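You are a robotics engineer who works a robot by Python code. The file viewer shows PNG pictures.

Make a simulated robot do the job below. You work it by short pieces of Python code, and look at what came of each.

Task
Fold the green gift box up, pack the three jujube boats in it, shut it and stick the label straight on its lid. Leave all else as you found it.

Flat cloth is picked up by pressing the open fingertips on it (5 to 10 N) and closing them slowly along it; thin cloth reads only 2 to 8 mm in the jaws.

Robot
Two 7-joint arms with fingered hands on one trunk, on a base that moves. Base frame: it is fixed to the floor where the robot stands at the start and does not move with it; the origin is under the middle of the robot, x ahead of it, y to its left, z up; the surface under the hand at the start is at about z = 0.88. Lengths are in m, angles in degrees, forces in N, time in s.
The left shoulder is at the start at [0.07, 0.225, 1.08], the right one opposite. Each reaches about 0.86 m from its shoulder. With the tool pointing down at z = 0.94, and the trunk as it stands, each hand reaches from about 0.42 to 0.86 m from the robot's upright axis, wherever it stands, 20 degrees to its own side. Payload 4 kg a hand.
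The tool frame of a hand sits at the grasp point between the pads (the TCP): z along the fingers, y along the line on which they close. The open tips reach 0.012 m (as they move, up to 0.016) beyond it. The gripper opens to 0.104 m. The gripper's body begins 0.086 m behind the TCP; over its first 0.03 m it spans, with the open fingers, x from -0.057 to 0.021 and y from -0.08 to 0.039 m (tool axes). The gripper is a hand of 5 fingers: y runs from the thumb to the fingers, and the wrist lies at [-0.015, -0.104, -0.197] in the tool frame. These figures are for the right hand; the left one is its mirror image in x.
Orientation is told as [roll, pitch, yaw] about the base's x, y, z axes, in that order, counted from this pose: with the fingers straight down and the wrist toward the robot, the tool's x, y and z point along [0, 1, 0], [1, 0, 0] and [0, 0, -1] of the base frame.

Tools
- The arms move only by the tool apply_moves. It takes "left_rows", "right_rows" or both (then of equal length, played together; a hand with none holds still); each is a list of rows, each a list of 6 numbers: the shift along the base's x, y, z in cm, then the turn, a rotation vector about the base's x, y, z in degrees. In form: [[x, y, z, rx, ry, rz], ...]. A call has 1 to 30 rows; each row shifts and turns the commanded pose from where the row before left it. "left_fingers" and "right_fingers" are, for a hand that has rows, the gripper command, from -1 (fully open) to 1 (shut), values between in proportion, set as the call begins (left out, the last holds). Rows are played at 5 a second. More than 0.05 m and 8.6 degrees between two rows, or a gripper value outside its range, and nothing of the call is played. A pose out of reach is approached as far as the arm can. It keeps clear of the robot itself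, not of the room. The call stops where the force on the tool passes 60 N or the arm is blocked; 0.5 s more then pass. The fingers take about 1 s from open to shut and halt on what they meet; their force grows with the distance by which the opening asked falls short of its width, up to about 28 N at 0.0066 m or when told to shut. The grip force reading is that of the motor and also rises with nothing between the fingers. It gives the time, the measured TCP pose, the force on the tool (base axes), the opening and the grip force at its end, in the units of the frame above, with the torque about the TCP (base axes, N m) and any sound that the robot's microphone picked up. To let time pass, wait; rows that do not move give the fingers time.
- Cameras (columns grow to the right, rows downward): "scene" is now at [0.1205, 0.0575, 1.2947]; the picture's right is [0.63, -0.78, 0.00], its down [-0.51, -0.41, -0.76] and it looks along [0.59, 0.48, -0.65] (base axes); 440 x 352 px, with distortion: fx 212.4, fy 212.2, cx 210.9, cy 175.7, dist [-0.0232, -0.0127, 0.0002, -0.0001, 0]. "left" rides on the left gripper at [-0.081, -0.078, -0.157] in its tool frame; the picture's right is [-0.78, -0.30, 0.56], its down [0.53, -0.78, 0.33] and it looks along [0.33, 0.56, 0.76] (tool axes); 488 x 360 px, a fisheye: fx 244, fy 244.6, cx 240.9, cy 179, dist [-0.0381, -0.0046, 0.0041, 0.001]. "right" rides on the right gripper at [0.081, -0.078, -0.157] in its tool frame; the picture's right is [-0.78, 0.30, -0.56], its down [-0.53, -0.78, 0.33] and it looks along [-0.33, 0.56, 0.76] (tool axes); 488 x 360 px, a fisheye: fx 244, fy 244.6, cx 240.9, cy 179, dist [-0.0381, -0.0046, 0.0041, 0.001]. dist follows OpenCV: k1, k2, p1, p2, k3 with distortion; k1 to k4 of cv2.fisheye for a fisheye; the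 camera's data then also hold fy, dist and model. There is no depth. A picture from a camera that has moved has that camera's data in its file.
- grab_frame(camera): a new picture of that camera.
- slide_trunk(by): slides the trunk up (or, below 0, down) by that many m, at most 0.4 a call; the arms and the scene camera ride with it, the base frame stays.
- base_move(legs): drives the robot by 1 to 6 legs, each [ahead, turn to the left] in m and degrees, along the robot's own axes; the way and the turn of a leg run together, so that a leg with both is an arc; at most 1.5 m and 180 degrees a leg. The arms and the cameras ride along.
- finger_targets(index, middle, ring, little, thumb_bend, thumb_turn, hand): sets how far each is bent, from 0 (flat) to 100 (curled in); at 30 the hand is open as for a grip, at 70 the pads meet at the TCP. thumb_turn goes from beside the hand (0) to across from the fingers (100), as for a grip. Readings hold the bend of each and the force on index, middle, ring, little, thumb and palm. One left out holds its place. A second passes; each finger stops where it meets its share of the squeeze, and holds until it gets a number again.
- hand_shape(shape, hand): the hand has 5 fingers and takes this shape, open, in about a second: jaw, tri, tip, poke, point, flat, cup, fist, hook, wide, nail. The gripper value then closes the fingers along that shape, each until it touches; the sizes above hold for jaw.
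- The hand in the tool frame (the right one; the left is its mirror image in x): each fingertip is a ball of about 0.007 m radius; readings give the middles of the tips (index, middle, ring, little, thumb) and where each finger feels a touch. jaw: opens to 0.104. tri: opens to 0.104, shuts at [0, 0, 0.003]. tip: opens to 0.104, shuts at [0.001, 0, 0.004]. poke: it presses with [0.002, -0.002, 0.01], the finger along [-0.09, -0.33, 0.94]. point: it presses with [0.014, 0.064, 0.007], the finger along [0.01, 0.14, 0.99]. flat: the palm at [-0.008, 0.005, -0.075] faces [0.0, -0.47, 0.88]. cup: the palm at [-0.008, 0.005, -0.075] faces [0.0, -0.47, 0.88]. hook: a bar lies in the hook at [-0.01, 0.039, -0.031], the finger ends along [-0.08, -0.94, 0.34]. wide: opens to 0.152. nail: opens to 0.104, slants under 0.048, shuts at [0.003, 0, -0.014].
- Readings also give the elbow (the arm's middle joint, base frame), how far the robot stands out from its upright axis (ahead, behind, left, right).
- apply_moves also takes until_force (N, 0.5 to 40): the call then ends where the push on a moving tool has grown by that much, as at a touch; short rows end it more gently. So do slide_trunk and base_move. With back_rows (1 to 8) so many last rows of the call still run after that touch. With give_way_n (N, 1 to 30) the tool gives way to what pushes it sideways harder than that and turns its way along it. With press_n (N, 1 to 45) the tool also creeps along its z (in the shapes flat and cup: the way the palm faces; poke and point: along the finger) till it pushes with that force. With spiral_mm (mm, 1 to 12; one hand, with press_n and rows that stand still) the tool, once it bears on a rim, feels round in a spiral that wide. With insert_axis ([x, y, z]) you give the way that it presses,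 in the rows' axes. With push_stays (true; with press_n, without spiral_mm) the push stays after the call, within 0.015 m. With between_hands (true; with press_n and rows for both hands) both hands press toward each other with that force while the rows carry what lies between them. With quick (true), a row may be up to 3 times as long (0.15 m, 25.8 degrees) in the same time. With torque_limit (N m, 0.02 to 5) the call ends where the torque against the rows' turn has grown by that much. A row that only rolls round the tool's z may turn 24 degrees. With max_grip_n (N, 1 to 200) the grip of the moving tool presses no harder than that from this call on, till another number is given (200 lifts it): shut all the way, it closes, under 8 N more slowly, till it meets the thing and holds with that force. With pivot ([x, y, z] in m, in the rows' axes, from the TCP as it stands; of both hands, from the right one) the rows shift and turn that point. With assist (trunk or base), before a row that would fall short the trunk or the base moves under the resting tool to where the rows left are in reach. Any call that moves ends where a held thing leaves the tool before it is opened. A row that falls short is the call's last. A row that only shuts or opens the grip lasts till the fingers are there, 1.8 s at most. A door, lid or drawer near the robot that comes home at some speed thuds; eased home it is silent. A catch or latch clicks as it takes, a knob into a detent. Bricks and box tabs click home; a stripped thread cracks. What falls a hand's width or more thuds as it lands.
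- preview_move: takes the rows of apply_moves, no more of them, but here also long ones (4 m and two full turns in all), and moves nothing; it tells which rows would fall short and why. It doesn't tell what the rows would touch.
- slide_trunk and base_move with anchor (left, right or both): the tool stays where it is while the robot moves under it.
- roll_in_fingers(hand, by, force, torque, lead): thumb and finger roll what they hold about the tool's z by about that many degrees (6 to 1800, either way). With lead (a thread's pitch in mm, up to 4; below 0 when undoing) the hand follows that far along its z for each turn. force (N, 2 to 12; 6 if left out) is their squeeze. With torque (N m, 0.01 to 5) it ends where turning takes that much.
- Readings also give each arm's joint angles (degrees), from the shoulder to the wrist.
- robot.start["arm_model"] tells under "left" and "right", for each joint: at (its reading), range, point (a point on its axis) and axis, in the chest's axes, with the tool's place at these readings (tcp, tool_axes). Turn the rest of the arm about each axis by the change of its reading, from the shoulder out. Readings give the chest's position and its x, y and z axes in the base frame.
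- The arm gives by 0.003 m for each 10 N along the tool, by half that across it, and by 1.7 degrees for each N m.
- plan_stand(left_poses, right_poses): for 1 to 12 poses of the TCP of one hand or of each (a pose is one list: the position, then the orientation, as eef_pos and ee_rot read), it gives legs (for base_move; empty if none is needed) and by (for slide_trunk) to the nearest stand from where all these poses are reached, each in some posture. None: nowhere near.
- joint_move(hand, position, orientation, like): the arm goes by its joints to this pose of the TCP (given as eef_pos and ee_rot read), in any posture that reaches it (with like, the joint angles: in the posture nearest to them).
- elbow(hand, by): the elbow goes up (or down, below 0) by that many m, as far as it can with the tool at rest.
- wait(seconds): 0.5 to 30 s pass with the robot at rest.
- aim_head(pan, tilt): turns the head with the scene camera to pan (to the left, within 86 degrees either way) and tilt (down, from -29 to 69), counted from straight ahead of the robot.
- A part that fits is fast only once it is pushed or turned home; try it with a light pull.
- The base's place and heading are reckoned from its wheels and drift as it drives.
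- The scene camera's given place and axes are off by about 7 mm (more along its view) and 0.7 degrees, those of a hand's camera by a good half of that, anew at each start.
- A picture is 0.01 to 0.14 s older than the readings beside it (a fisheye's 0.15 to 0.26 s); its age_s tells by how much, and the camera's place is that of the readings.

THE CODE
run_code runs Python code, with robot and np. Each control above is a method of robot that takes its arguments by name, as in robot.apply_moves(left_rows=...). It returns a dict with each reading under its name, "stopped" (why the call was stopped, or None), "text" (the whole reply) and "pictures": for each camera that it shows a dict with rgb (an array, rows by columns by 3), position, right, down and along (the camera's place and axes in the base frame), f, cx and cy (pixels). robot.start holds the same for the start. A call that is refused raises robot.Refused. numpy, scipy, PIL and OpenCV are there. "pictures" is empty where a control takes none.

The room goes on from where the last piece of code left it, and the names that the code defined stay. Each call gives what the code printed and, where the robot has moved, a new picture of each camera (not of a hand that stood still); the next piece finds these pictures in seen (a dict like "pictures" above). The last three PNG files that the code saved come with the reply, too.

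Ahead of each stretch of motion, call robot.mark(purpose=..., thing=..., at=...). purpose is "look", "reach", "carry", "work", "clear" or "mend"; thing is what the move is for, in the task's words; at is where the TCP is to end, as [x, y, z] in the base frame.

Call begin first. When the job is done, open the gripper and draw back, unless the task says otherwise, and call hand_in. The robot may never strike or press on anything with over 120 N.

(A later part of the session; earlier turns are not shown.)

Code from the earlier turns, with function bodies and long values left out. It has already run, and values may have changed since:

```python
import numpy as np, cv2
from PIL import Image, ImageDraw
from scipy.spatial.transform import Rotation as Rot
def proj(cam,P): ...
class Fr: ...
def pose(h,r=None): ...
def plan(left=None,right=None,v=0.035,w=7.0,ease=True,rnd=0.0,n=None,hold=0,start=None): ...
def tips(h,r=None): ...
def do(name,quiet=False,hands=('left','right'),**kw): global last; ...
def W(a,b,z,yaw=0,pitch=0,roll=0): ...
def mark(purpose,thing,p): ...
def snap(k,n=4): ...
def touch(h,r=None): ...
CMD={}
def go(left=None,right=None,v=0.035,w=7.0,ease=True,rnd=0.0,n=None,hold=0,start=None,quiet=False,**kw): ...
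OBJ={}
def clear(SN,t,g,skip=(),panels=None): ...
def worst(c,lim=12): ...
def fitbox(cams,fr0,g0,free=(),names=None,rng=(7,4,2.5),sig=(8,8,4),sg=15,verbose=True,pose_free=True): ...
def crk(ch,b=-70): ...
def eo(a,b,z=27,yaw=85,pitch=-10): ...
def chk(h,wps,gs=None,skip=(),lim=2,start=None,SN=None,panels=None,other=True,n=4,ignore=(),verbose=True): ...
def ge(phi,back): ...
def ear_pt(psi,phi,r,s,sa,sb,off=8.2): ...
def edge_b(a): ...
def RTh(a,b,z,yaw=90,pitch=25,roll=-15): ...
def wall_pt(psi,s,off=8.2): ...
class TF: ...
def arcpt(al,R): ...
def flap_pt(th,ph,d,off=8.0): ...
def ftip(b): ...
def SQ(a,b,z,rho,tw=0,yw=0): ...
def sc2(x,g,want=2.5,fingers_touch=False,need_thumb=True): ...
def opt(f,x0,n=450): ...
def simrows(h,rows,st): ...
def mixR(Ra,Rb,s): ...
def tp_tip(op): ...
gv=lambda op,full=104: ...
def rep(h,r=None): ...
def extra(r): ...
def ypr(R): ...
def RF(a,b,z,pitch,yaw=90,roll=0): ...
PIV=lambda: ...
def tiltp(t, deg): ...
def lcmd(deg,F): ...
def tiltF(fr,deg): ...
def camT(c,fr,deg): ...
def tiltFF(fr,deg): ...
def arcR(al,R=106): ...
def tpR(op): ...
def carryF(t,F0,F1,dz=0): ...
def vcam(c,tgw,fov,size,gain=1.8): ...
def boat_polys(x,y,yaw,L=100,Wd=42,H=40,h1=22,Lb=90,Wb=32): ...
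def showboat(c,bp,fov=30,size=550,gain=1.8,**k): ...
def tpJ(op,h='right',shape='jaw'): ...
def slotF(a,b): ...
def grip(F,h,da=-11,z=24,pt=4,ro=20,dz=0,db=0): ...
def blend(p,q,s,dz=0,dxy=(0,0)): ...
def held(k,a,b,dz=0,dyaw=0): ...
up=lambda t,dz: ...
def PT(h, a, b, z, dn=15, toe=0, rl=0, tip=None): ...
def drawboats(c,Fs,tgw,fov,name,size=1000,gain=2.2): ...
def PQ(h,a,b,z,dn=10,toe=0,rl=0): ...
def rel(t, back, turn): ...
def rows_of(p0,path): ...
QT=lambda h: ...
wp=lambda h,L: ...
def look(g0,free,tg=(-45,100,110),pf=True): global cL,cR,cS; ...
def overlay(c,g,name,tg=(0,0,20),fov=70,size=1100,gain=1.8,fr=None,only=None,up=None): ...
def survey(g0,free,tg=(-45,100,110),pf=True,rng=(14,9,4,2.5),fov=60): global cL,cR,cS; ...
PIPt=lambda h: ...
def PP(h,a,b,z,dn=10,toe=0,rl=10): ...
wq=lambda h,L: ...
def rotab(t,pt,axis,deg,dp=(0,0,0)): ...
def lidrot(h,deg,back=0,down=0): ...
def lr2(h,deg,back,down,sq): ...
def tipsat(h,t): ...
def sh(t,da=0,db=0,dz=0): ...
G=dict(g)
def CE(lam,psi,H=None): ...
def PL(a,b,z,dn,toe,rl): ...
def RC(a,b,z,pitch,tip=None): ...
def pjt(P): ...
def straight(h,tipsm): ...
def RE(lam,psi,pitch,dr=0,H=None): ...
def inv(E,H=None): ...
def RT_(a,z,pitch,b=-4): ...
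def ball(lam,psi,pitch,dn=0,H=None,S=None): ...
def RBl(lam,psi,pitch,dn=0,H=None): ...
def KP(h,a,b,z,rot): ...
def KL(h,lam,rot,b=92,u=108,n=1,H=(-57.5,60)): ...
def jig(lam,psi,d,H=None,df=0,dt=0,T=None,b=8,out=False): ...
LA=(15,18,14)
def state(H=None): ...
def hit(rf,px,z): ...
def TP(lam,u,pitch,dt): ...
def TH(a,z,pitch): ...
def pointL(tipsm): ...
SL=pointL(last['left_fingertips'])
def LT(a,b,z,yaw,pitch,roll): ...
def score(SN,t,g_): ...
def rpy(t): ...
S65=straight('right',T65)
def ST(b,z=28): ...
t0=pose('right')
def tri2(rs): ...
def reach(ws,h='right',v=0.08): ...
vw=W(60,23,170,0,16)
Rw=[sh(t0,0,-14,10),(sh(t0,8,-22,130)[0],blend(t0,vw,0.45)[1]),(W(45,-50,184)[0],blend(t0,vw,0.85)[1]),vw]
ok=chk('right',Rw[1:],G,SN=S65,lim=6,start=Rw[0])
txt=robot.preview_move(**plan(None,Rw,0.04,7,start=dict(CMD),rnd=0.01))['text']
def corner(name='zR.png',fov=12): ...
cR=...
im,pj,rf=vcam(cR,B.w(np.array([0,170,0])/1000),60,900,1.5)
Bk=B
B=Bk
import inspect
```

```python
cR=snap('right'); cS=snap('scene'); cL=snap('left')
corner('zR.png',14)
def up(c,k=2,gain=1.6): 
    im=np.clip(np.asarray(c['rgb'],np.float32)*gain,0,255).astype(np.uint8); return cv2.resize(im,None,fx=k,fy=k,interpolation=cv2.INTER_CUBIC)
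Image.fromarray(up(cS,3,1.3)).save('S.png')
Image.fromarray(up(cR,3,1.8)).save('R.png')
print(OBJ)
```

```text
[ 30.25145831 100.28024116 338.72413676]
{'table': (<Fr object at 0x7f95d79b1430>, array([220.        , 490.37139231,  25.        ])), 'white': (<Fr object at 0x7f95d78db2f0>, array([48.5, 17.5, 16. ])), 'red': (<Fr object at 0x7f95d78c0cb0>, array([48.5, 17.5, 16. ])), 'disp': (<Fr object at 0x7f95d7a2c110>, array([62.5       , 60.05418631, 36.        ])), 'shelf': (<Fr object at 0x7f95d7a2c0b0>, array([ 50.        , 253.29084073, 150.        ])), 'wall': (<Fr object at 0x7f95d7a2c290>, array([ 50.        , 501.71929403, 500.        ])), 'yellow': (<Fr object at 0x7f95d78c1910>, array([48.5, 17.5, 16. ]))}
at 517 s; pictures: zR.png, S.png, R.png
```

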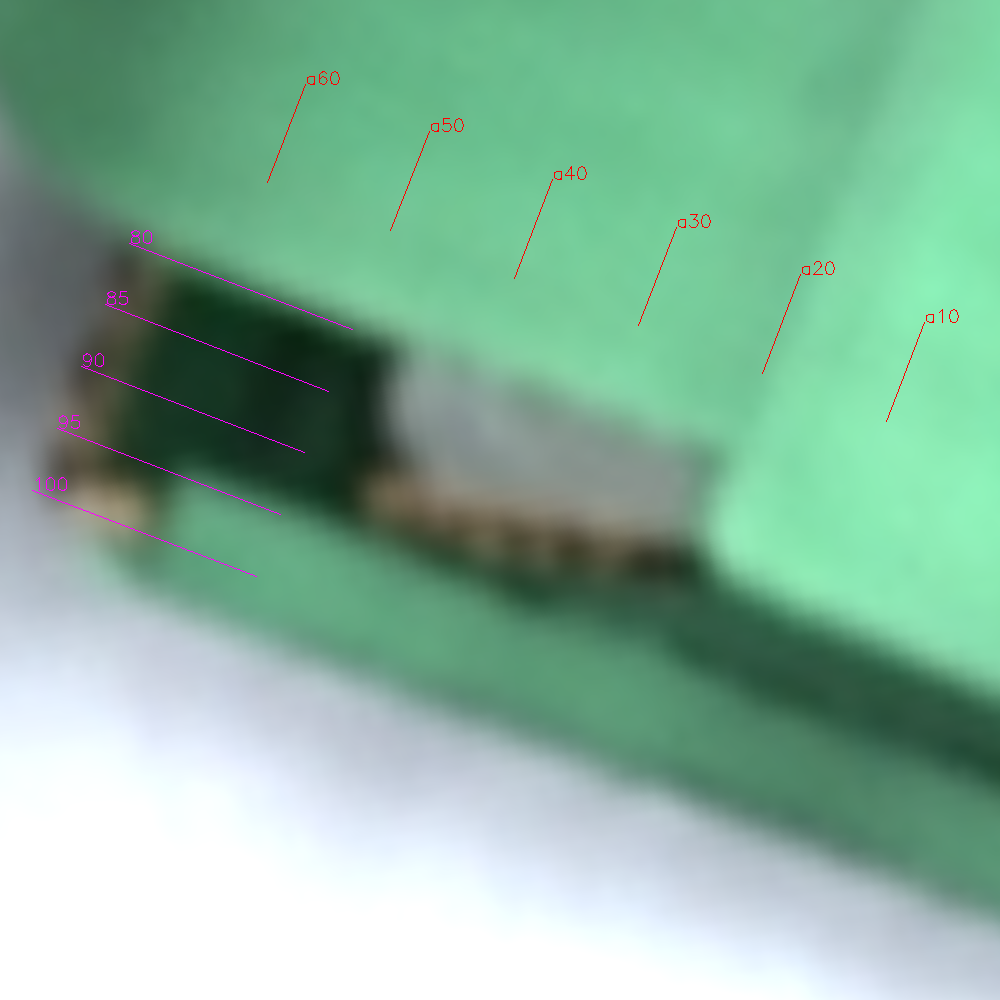

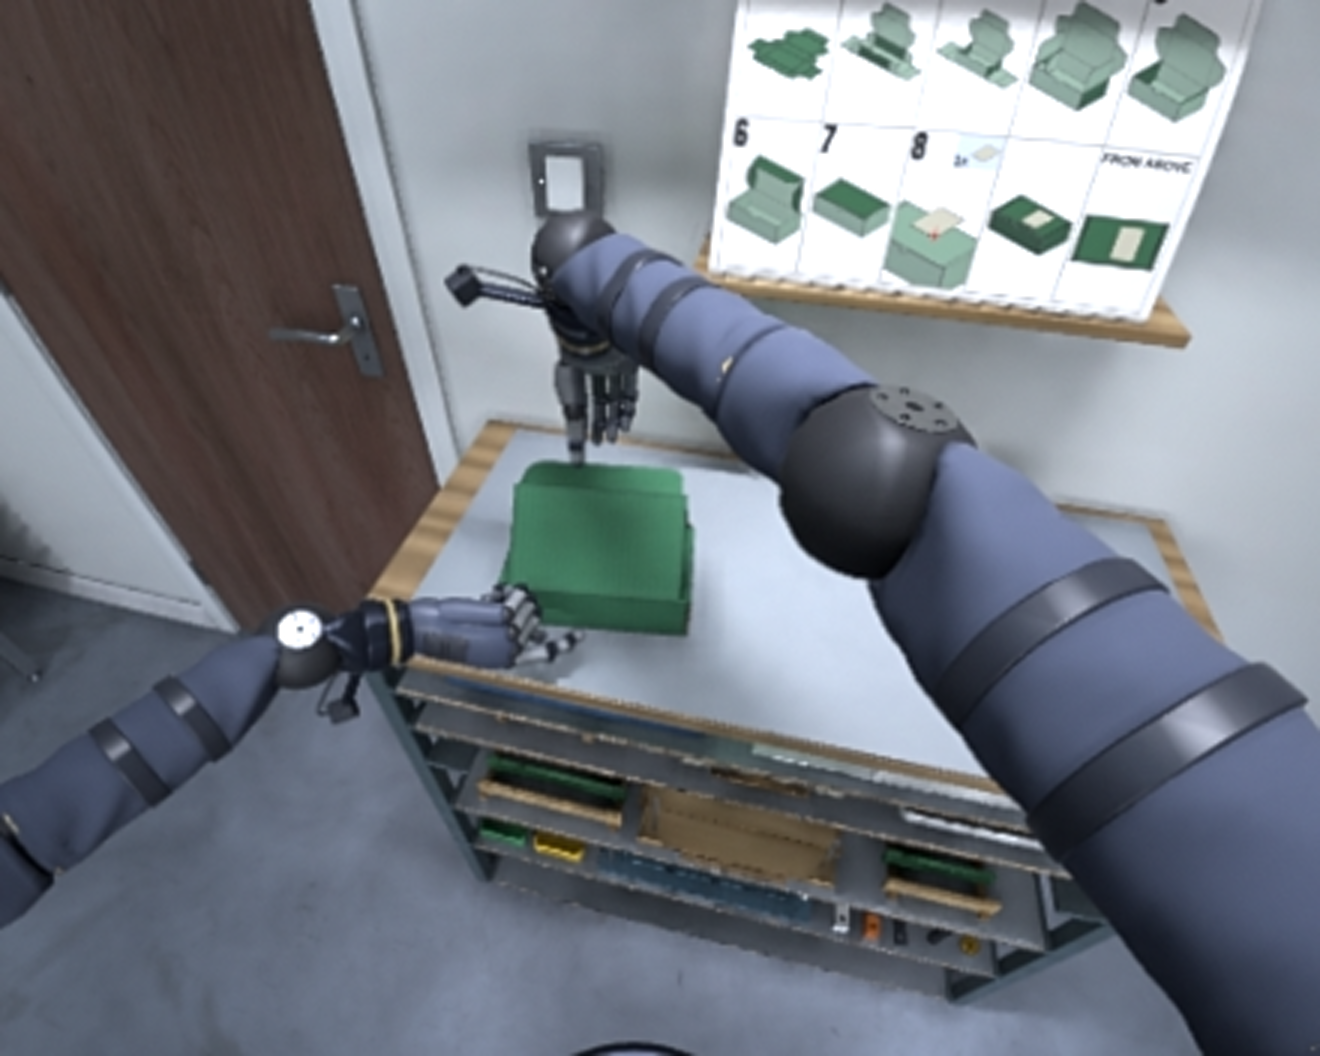

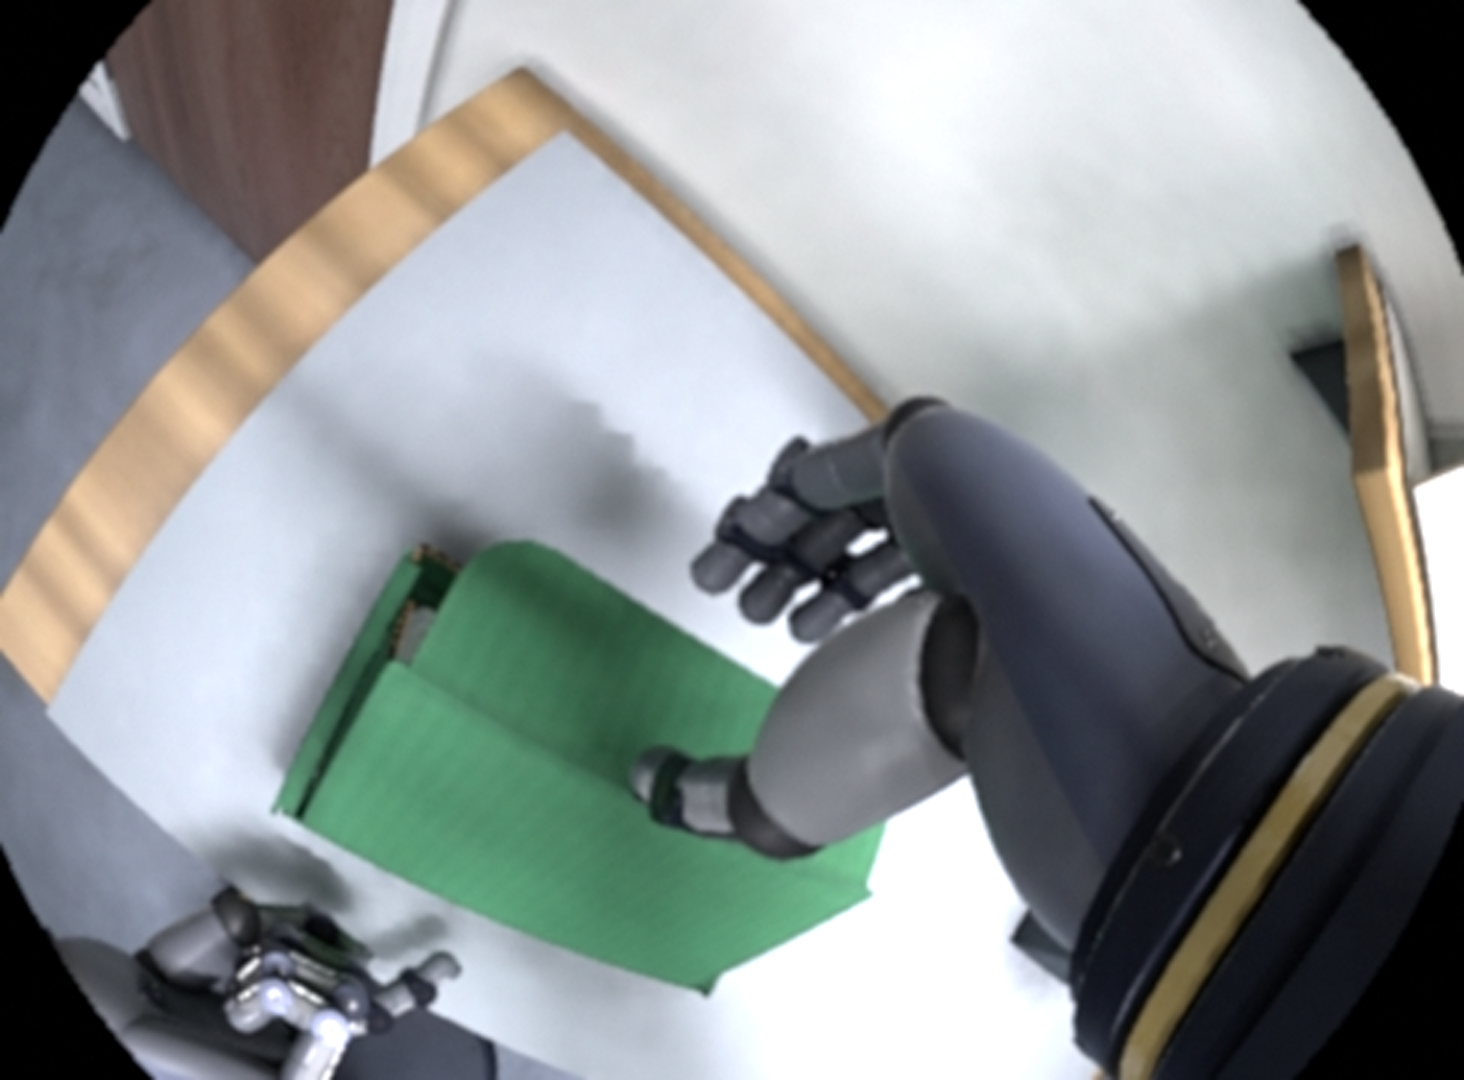

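```python
import os,time
fs=sorted([(os.path.getmtime(f),f) for f in os.listdir('.') if f.endswith('.png')])
print([(f,int(time.time()-t)) for t,f in fs][-40:])
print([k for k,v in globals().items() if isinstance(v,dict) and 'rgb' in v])
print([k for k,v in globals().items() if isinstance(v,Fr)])
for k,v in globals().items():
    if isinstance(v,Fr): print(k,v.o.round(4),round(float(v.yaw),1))
for k in ('white','yellow','red'): print(k,OBJ[k][0].o,OBJ[k][0].yaw)
```

```text
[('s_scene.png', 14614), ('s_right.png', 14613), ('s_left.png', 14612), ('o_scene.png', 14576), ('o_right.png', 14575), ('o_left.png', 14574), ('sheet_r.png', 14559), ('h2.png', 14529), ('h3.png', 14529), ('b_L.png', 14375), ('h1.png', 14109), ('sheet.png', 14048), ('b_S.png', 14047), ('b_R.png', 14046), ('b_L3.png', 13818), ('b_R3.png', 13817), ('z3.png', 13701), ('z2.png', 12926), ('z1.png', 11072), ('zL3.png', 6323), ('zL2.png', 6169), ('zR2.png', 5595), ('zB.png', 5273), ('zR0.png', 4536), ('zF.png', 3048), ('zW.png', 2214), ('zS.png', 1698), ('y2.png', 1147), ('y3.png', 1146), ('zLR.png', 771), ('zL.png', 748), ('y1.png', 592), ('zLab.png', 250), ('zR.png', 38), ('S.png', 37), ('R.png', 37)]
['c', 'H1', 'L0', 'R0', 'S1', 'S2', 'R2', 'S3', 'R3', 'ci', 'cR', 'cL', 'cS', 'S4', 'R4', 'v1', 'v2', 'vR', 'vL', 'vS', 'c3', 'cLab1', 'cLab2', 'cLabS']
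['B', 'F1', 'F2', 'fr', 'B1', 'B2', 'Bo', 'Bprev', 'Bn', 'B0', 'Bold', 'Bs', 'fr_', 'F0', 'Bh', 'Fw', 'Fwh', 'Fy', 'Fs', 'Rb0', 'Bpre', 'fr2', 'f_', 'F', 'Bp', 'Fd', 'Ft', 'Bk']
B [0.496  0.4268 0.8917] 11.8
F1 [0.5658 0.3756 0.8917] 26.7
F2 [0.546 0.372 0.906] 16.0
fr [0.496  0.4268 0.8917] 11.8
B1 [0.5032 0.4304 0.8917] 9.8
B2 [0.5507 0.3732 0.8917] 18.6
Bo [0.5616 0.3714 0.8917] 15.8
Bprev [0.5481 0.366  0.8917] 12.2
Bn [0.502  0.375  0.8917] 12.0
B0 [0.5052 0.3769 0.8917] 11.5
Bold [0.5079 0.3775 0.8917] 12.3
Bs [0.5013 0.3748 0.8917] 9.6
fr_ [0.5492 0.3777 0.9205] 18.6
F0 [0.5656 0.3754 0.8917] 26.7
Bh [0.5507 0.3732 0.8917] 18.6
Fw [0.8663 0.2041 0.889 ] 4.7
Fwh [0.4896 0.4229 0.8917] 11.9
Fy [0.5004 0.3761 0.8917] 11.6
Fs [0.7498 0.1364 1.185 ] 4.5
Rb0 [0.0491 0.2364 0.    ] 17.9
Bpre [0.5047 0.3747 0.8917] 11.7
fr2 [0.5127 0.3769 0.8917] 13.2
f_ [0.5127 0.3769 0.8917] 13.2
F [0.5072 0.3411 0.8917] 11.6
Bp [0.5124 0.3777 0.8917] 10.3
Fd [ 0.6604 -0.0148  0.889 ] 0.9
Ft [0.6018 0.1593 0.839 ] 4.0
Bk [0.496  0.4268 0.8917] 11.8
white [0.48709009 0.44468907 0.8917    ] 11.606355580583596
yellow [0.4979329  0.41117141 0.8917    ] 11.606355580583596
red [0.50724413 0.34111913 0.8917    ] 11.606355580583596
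at 517 s; pictures: none, as the robot has not moved
```

```python
for k in ('white','yellow','red'): OBJ.pop(k,None)
print(LA, tips('left').round(1))
Lw=[PL(-92,90,40,*LA),PL(-70,140,36,*LA),PL(-15,135,31,*LA),PL(0,119,30,*LA)]
print(chk('left',Lw,G,SN=SL,other=False)); print(reach(Lw+[PL(0,47,30,*LA)],'left'))
for b_ in (112,111):
    print(b_,worst(clear(SL,PL(0,b_,30,*LA),G),12))
Rw=[W(45,-130,195),ST(-270,130),ST(-312,33)]
print(chk('right',Rw,G,SN=S65,other=False)); print(reach(Rw+[ST(-102,33)]))
print(worst(clear(S65,ST(-312,33),G),60))
print(worst(clear(S65,ST(-112.5,33),G),12))
print(worst(clear(S65,ST(-112.5,28),G),12))
```

```text
(15, 18, 14) [[ -94.3    6.7   37.2]
 [-113.5   83.4   84.8]
 [-116.    85.3  101. ]
 [-117.9   83.8  112.8]
 [-107.    45.4   44.1]]
clear {'sL': (9.1, 'index3', 3)}
True
every row is in reach
112 {'sL': (2.1, 'index3'), 'efL': (6.4, 'index3'), 'ebL': (6.4, 'index3'), 'iL': (7.5, 'index3')}
111 {'sL': (1.1, 'index3'), 'efL': (5.4, 'index3'), 'ebL': (5.4, 'index3'), 'iL': (6.5, 'index3')}
clear {}
True
every row is in reach
{'disp': (13.2, 'little1'), 'table': (24.5, 'ring3')}
{'tR': (2.3, 'thumb2'), 'sR': (2.6, 'index3'), 'efR': (5.9, 'index3'), 'ebR': (6.2, 'thumb2'), 'iR': (8.0, 'index3'), 'back': (10.2, 'thumb2')}
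{'tR': (2.4, 'thumb2'), 'sR': (2.6, 'index3'), 'efR': (5.9, 'index3'), 'ebR': (6.2, 'thumb2'), 'iR': (8.0, 'index3'), 'back': (10.1, 'thumb2')}
at 517 s; pictures: scene
```

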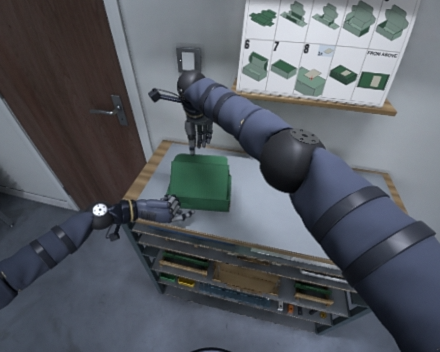

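```python
mark('mend','green gift box',PL(0,50,30,*LA))
r=go(left=Lw,right=[W(50,-40,190,0,10),W(45,-170,190)],v=0.04,w=7,rnd=0.02,right_fingers=gv(0.065,0.104),start='cmd')
```

```text
t 519.1 stopped None
L box [ 23.2 172.   50.1] rpy [  75.6    8.8 -110.7] F [ 1.  -0.   0.7] gap 0.096 point bend [29.0, 100.0, 100.0, 100.0, 98.0, 87.0] ff [0.0, 0.0, 0.0, 0.1, 0.1, 0.1]
R box [  44.1 -170.9  189.9] rpy [ 0.2 -0.1 -0.2] F [-0.  -0.5  0.2] gap 0.0649 jaw bend [46.0, 46.0, 45.0, 45.0, 44.0, 100.0] ff [0.0, 0.0, 0.0, 0.1, 0.0, 0.0]
  | left joints allow a turn about the tool's z of: [20.0, -160.0] | right joints allow a turn about the tool's z of: [100.0, -120.0]
at 519 s; pictures: scene, right, left
```

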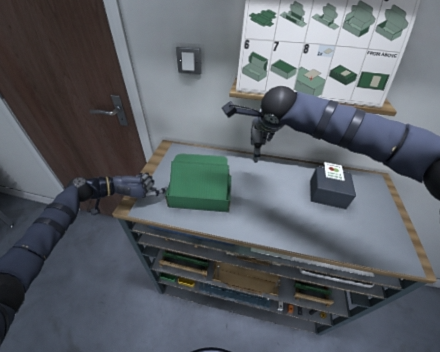

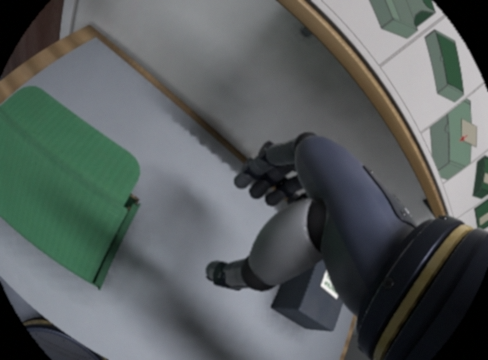

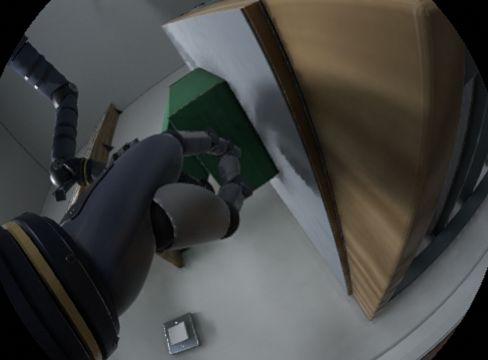

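```python
cL=snap('left'); cS=snap('scene'); cR=snap('right'); cLabS2=cS
print('camL',B.l(np.array(cL['position']))*1000, cL['position'])
for b_ in (119,90,70,50):
    t=PL(0,b_,30,*LA); c=t[0]+t[1]@np.array([-0.081,-0.078,-0.157]); print(b_,(B.l(c)*1000).round(0),(OBJ['table'][0].l(c)*1000).round(0),{k:v for k,v in worst(clear(SL,t,G),80).items() if k=='table'})
print(OBJ['table'][1])
im=up(cS,4,1.3)
Ft_=OBJ['table'][0]; hx,hy,hz=OBJ['table'][1]/1000
P=np.array([Ft_.w(np.array([sx*hx,sy*hy,0.05-0.002])) for sx,sy in ((1,1),(1,-1),(-1,-1),(-1,1))])
uv=proj(cS,P)*4+1.5
for p in uv: cv2.circle(im,tuple(p.astype(int)),5,(255,0,0),1)
Image.fromarray(im[400:1100,100:1100]).save('S.png')
print([ (s[0] if isinstance(s[0],str) else s[-1]) for s in SL][-12:] if isinstance(SL,list) else type(SL))
```

```text
camL [-104.74200241  309.18464834   25.39251068] [0.33034766 0.7080522  0.91709251]
119 [-106.  313.   26.] [-234.  570.   79.] {'table': (25.7, 'index3')}
90 [-106.  284.   26.] [-230.  541.   79.] {'table': (25.7, 'index3')}
70 [-106.  264.   26.] [-227.  521.   79.] {'table': (23.5, 'cam')}
50 [-106.  244.   26.] [-225.  501.   79.] {'table': (8.8, 'cam')}
[220.         490.37139231  25.        ]
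<class 'tuple'>
at 519 s; pictures: S.png
```

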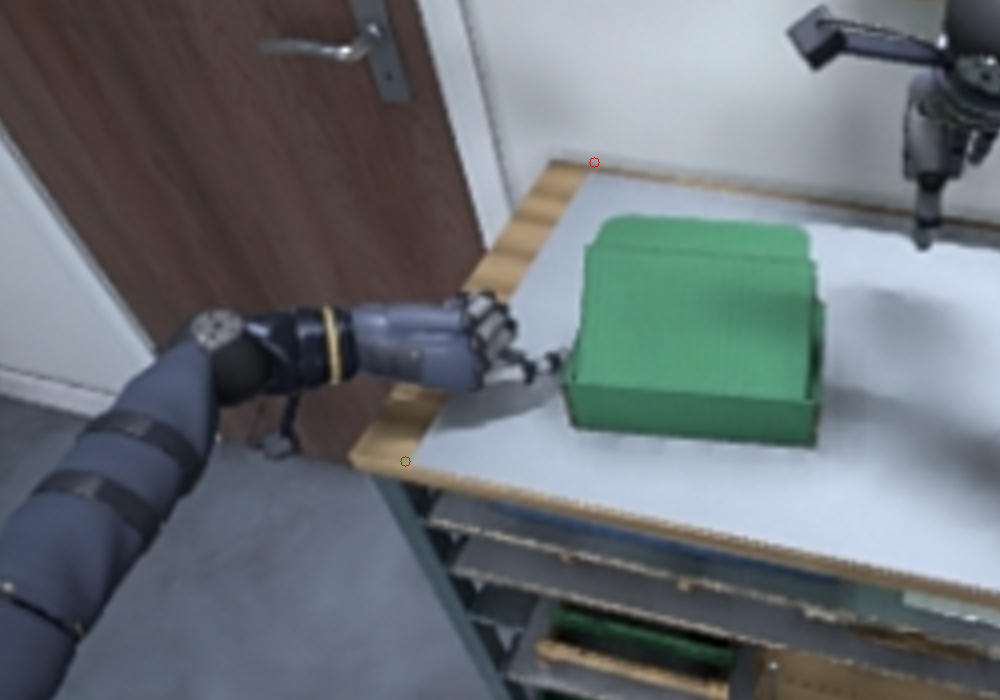

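```python
Lp=[PL(0,108,30,19,18,14),PL(0,80,30,22,18,14),PL(0,50,30,22,18,14)]
print({k:v for k,v in worst(clear(SL,Lp[-1],G),80).items() if k=='table'}, reach(Lp,'left'))
Rw=[ST(-270,130),ST(-307,33)]
ok=chk('right',Rw,G,SN=S65,other=False)
if ok:
    r=go(left=Lp,right=Rw,v=0.022,w=4,rnd=0.01,start='cmd')
```

```text
{'table': (19.9, 'cam')} every row is in reach
clear {}
t 522.1 stopped None
L box [ 24.9 105.2  47. ] rpy [  68.9    6.5 -111.8] F [-0.1  0.5  0.1] gap 0.096 point bend [29.0, 100.0, 100.0, 100.0, 98.0, 87.0] ff [0.8, 0.0, 0.1, 0.0, 0.0, 0.1]
R box [  -3.6 -316.6   37.3] rpy [14.1  0.3 -1.4] F [-0.7 -0.1 -1.1] gap 0.065 jaw bend [46.0, 46.0, 45.0, 45.0, 44.0, 100.0] ff [0.0, 0.0, 0.0, 0.0, 0.0, 0.0]
  | left_touch: [[-0.0103, 0.0692, 0.0049], -, -, -, -] | left joints allow a turn about the tool's z of: [230.0, -140.0] | right joints allow a turn about the tool's z of: [160.0, -20.0]
at 522 s; pictures: scene, right, left
```

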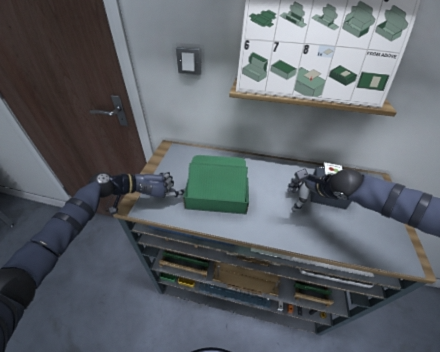

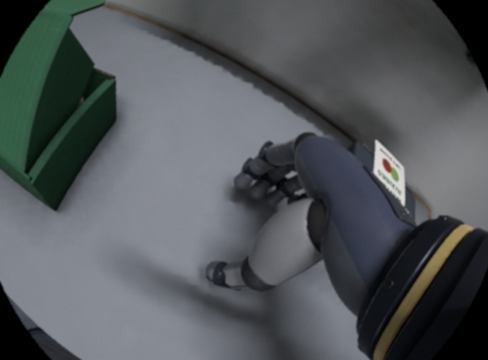

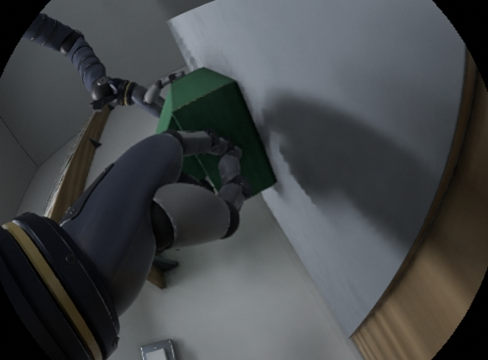

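```python
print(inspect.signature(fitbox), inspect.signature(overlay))
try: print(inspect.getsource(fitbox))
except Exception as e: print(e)
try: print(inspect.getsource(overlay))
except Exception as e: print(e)
cL=snap('left'); cS=snap('scene'); cR=snap('right'); cLabR3=cR
print(touch('left'))
```

```text
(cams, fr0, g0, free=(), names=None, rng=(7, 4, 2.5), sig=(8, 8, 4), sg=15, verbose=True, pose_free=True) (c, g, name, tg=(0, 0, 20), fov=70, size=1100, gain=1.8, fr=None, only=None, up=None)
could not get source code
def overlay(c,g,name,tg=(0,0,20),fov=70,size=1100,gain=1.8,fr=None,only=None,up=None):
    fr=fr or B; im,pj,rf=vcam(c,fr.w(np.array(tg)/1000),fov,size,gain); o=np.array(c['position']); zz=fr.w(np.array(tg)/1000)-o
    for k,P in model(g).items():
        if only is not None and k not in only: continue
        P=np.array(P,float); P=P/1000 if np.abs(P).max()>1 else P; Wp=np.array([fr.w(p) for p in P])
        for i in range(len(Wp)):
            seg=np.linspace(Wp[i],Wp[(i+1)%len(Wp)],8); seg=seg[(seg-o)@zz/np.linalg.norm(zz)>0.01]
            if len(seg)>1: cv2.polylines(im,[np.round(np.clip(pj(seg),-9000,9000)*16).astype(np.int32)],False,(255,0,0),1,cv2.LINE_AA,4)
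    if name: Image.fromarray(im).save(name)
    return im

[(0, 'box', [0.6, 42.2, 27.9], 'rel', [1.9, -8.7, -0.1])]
at 522 s; pictures: none, as the robot has not moved
```

```python
Bk2=B
o=B.w(np.array([0,-62.5,0])/1000); B0=Fr(o[0],o[1],B.yaw-1.5,o[2])
G['lid']=46; G['flap']=53
res=fitbox([cR,cS,cL],B0,G,free=('lid','flap'))
print(type(res),len(res))
Bn,Gn=res[0],res[1]
print((B.l(Bn.o)*1000).round(1),Bn.yaw-B.yaw,Gn['lid'],Gn['flap'])
i1=overlay(cR,Gn,None,(0,-40,50),55,600,2.4,fr=Bn); i2=overlay(cS,Gn,None,(0,0,50),26,600,1.6,fr=Bn); i3=overlay(cL,Gn,None,(0,60,40),55,600,2.6,fr=Bn)
Image.fromarray(np.hstack([i1,i2,i3])).save('zR.png')
```

```text
edges 217 med 0.52 shift [0.4 1.4 2.1] sd [0.2 0.2 0.1 0.9 1.5] {'lid': 46.8, 'flap': 48.0}
<class 'tuple'> 2
[  0.5 -61.1   0. ] 0.6386107728067127 46.755318008561964 47.981036136008086
at 522 s; pictures: zR.png
```

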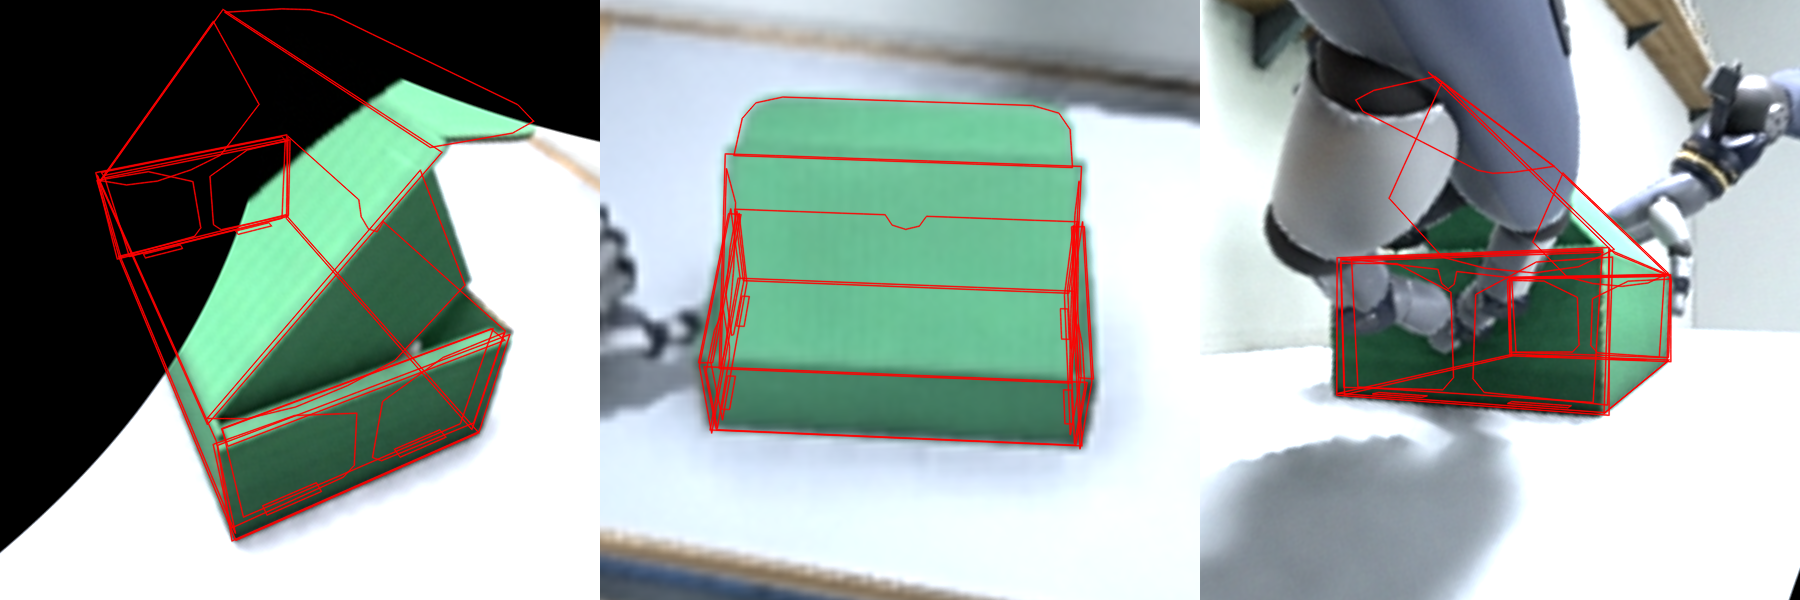

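```python
B=Bn; G['lid']=46.5; G['flap']=51
Lw=[PL(-20,128,33,22,18,14),PL(-78,128,37,20,18,14),PL(-97,95,38,*LA)]
ok=chk('left',Lw,G,SN=SL,other=False,lim=0.5); print(reach(Lw,'left'))
d=B.R@np.array([0,1.,0])*10.5
rowsN=[[d[0],d[1],0,0,0,0]]*2
print(robot.preview_move(right_rows=rowsN)['text'][:100]); print(tips('right').round(1))
if ok:
    mark('clear','green gift box',Lw[-1])
    r=go(left=Lw,v=0.035,rnd=0.015,start='cmd')
```

```text
clear {'sL': (5.9, 'index3', 0), 'ebL': (9.2, 'index3', 0), 'iL': (11.3, 'index3', 0)}
every row is in reach
every row is in reach
right fingertips at the last pose, as now bent (base frame): [[0.549, 0.336, 0
[[  32.6 -249.3   34. ]
 [  31.3 -266.7   30.6]
 [  30.7 -284.4   29. ]
 [  33.  -301.2   38.6]
 [ -47.9 -252.8   34.9]]
t 523.9 stopped None
L box [-73.5 151.9  59.3] rpy [  75.4    9.1 -111.2] F [ 0.4 -0.4 -0.1] gap 0.0001 point bend [29.0, 100.0, 100.0, 100.0, 98.0, 87.0] ff [0.0, 0.0, 0.0, 0.0, 0.0, 0.0]
R box [  -6.9 -255.2   37.6] rpy [14.1  0.2 -2. ] F [0.8 0.1 0.1] gap 0.065 jaw bend [46.0, 46.0, 45.0, 45.0, 44.0, 100.0] ff [0.1, 0.1, 0.1, 0.1, 0.0, 0.0]
  | left joints allow a turn about the tool's z of: [210.0, -130.0]
at 524 s; pictures: scene, left
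```

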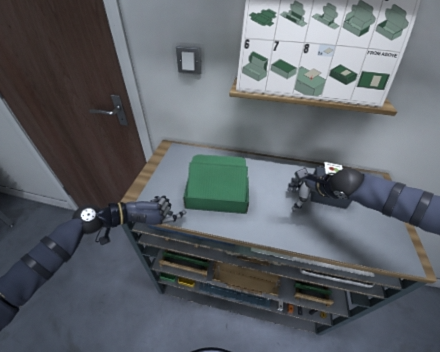

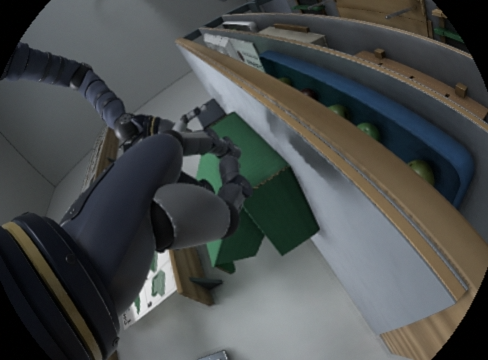

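```python
T0=CMD['right']; T1=ST(-37,31)
dp=(T1[0]-T0[0])*100/2; rv=np.degrees(Rot.from_matrix(T1[1]@T0[1].T).as_rotvec())/2
rowsN=[list(dp)+list(rv)]*2; print(np.round(rowsN,2))
mark('mend','white jujube boat in the green gift box',T1)
r=do('apply_moves',right_rows=rowsN,quick=True); CMD['right']=T1
print(r['text'][:200]); print(tips('right').round(1), touch('right'))
```

```text
[[-2.09 10.23 -0.1   0.   -0.    0.32]
 [-2.09 10.23 -0.1   0.   -0.    0.32]]
t 525.4 stopped None
L box [-73.6 151.5  59.6] rpy [  75.4    9.1 -111.2] F [0.4 0.7 0.3] gap 0.0001 point bend [29.0, 100.0, 100.0, 100.0, 98.0, 87.0] ff [0.0, 0.0, 0.0, 0.0, 0.1, 0.0]
R box [ -3.5 -45.7  36. ] rpy [14.   0.1 -1.6] F [-0.5 -0.4 -0.3] gap 0.0654 jaw bend [45.0, 46.0, 45.0, 45.0, 44.0, 100.0] ff [0.0, 0.0, 0.0, 0.0, 0.0, 0.1]
  | right joints allow a turn about the tool's z of: [120.0, -40.0]
t: 525.4
left_eef_pos: [0.4045, 0.4992, 0.9513]
left_ee_rot: [75.4, 9.1, -98.8]
left_ft_force: [0.2, 0.8, 0.3]
left_torque: [-0.02, -0.01, 0.01]
left_finger_gap: 0.0001
left_gripper_force: 0.1
left_sh
[[ 36.  -39.2  32.9]
 [ 34.8 -56.7  29.4]
 [ 35.4 -72.4  28.4]
 [ 36.8 -91.1  37.6]
 [-44.5 -43.3  33.5]] None
at 525 s; pictures: scene, right
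```

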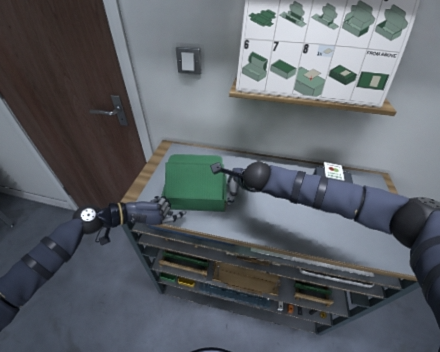

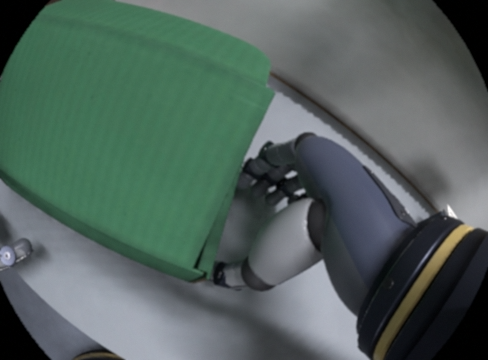

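```python
cL=snap('left'); cS=snap('scene'); cR=snap('right')
Bk3=B
o=B.w(np.array([0,76,0])/1000); B0=Fr(o[0],o[1],B.yaw-1,o[2])
Bn,Gn=fitbox([cR,cS,cL],B0,G,free=('lid','flap'))
Bn,Gn=fitbox([cR,cS,cL],Bn,Gn,free=('lid','flap'))
print((B.l(Bn.o)*1000).round(1),Bn.yaw-B.yaw,Gn['lid'],Gn['flap'])
i1=overlay(cR,Gn,None,(0,-20,60),75,600,1.8,fr=Bn); i2=overlay(cS,Gn,None,(0,0,50),26,600,1.6,fr=Bn); i3=overlay(cL,Gn,None,(0,40,50),70,600,2.6,fr=Bn)
Image.fromarray(np.hstack([i1,i2,i3])).save('zR.png')
```

```text
edges 218 med 1.05 shift [-3.2 -4.6  2.7] sd [0.2 0.2 0.1 0.2 0.4] {'lid': 44.0, 'flap': 51.5}
edges 215 med 1.02 shift [-0.1 -0.4  0.2] sd [0.2 0.2 0.1 0.2 0.4] {'lid': 44.1, 'flap': 51.3}
[-3.4 71.   0. ] 1.9309862697880025 44.091464909524326 51.33947870171078
at 525 s; pictures: zR.png
```

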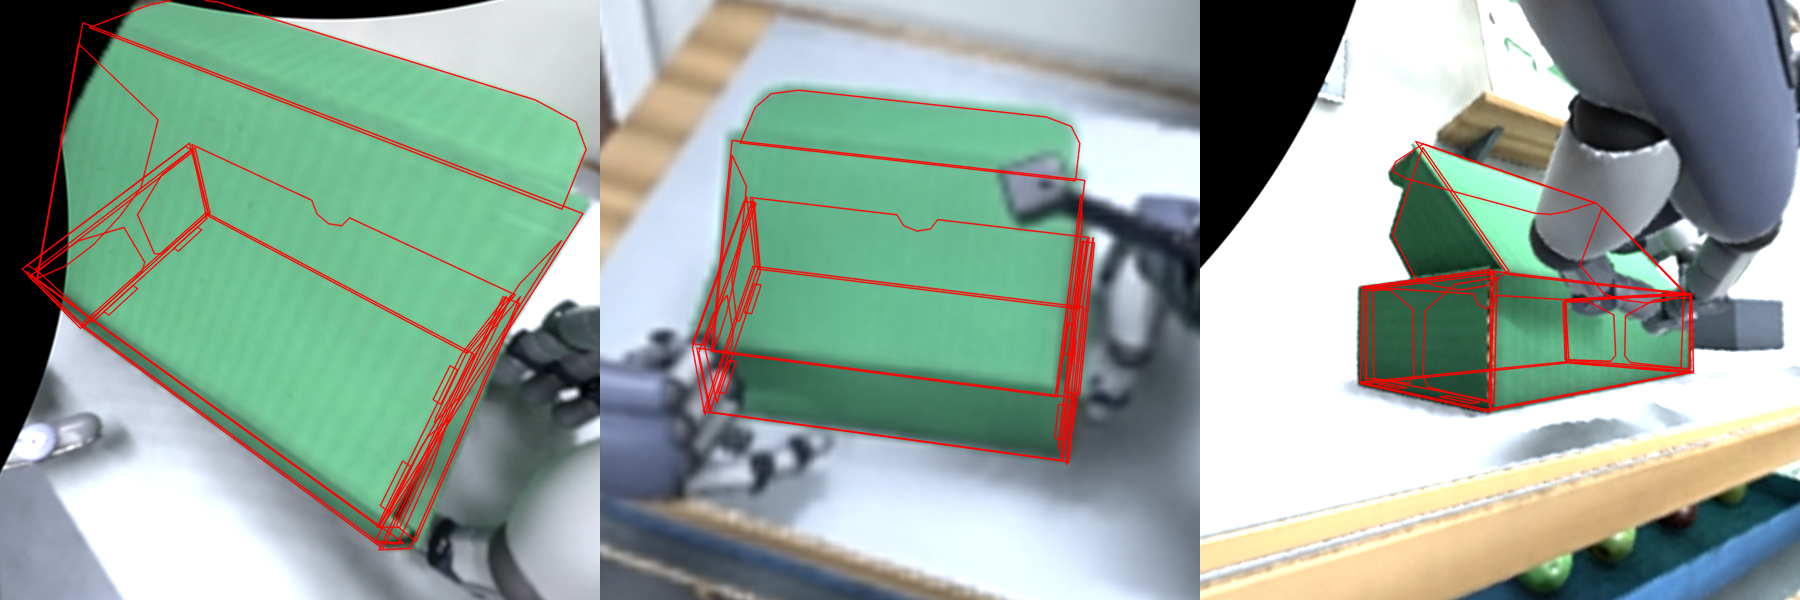

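```python
B=Bn; G['lid']=45; G['flap']=52
print(tips('right').round(1), tips('left').round(1))
for V in [W(60,23,170,0,16),W(58,18,170,0,16),W(55,15,170,0,16),W(55,12,172,0,14)]:
    Rw=[ST(-128,60),ST(-150,135),W(45,-110,190,0,5),V]
    print(reach(Rw)); 
chk('right',Rw,G,SN=S65,other=False,lim=0)
for b_ in (8,0,-8):
    ws=[W(55,15,170,0,16),jig(45,52,39,b=b_),jig(47.5,60,37.5,b=b_),jig(52.5,78,36,b=b_),jig(56.5,92,35,b=b_),jig(61.5,102,32,b=b_),jig(68,105,30,b=b_)]
    print(b_,reach(Rw[:-1]+ws,v=0.3))
```

```text
[[  35.7 -111.5   32.9]
 [  33.9 -128.9   29.4]
 [  33.9 -144.7   28.4]
 [  34.6 -163.4   37.6]
 [ -45.  -112.9   33.5]] [[ -94.3   28.8   36.4]
 [-113.8  105.8   84.9]
 [-116.3  107.6  101.1]
 [-118.2  106.   112.9]
 [-107.4   68.    44. ]]
every row is in reach
every row is in reach
every row is in reach
every row is in reach
clear {'tR': (4.1, 'thumb2', 0), 'sR': (4.8, 'thumb2', 0), 'ebR': (9.0, 'thumb2', 0), 'efR': (9.6, 'index3', 0), 'iR': (10.1, 'thumb2', 0), 'back': (11.2, 'thumb2', 0)}
8 every row is in reach
0 every row is in reach
-8 every row is in reach
at 525 s; pictures: scene
```

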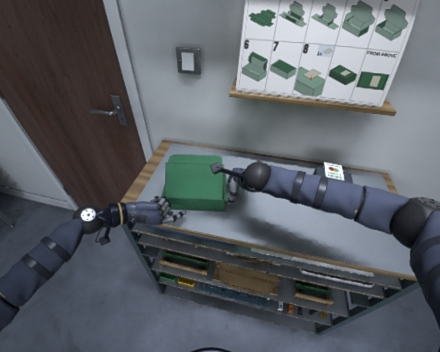

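```python
Rw=[ST(-128,60),ST(-150,135),W(45,-110,190,0,5),W(60,23,170,0,16)]
Lw=[PL(-76,0,31,*LA)]
ok=chk('right',Rw,G,SN=S65,other=False,lim=0) and chk('left',Lw,G,SN=SL,other=False,lim=2)
if ok:
    mark('reach','flap of the green gift box',Rw[-1])
    r=go(right=Rw,left=Lw,v=0.04,rnd=0.02,start='cmd',right_fingers=gv(0.045,0.104))
    cL=snap('left'); cS=snap('scene'); cR=snap('right')
    Bn,Gn=fitbox([cR,cS],B,G,free=('lid','flap'))
    print((B.l(Bn.o)*1000).round(1),Bn.yaw-B.yaw,Gn['lid'],Gn['flap'])
    corner('zR.png',14)
    i1=overlay(cR,Gn,None,(0,0,60),55,600,1.8,fr=Bn); i2=overlay(cS,Gn,None,(0,0,50),26,600,1.6,fr=Bn); i3=overlay(cL,Gn,None,(0,40,50),70,600,2.6,fr=Bn)
    Image.fromarray(np.hstack([i1,i2,i3])).save('zL.png')
```

```text
clear {'tR': (4.1, 'thumb2', 0), 'sR': (4.8, 'thumb2', 0), 'ebR': (9.0, 'thumb2', 0), 'efR': (9.6, 'index3', 0), 'iR': (10.1, 'thumb2', 0), 'back': (11.2, 'thumb2', 0)}
clear {'back': (10.7, 'index3', 0)}
t 529.6 stopped None
L box [-51.7  55.6  50.6] rpy [  75.4    9.1 -111.1] F [-0.8 -0.1  0.3] gap 0.0001 point bend [29.0, 100.0, 100.0, 100.0, 98.0, 87.0] ff [0.1, 0.0, 0.0, 0.0, 0.0, 0.0]
R box [ 61.5  21.4 172. ] rpy [ 0.3 15.9  0.1] F [ 0.2 -0.7 -0.9] gap 0.0451 jaw bend [53.0, 53.0, 52.0, 53.0, 53.0, 100.0] ff [0.1, 0.0, 0.0, 0.0, 0.1, 0.1]
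  | left joints allow a turn about the tool's z of: [220.0, -120.0] | right joints allow a turn about the tool's z of: [0.0, -30.0]
edges 180 med 0.52 shift [2.3 2.2 0.5] sd [0.2 0.2 0.2 0.3 0.9] {'lid': 45.3, 'flap': 49.6}
[2.3 2.2 0. ] 0.527579967310615 45.344828416449865 49.63356372252582
[ 28.89138902 100.34865718 344.31810204]
at 530 s; pictures: scene, right, left, zR.png, zL.png
```

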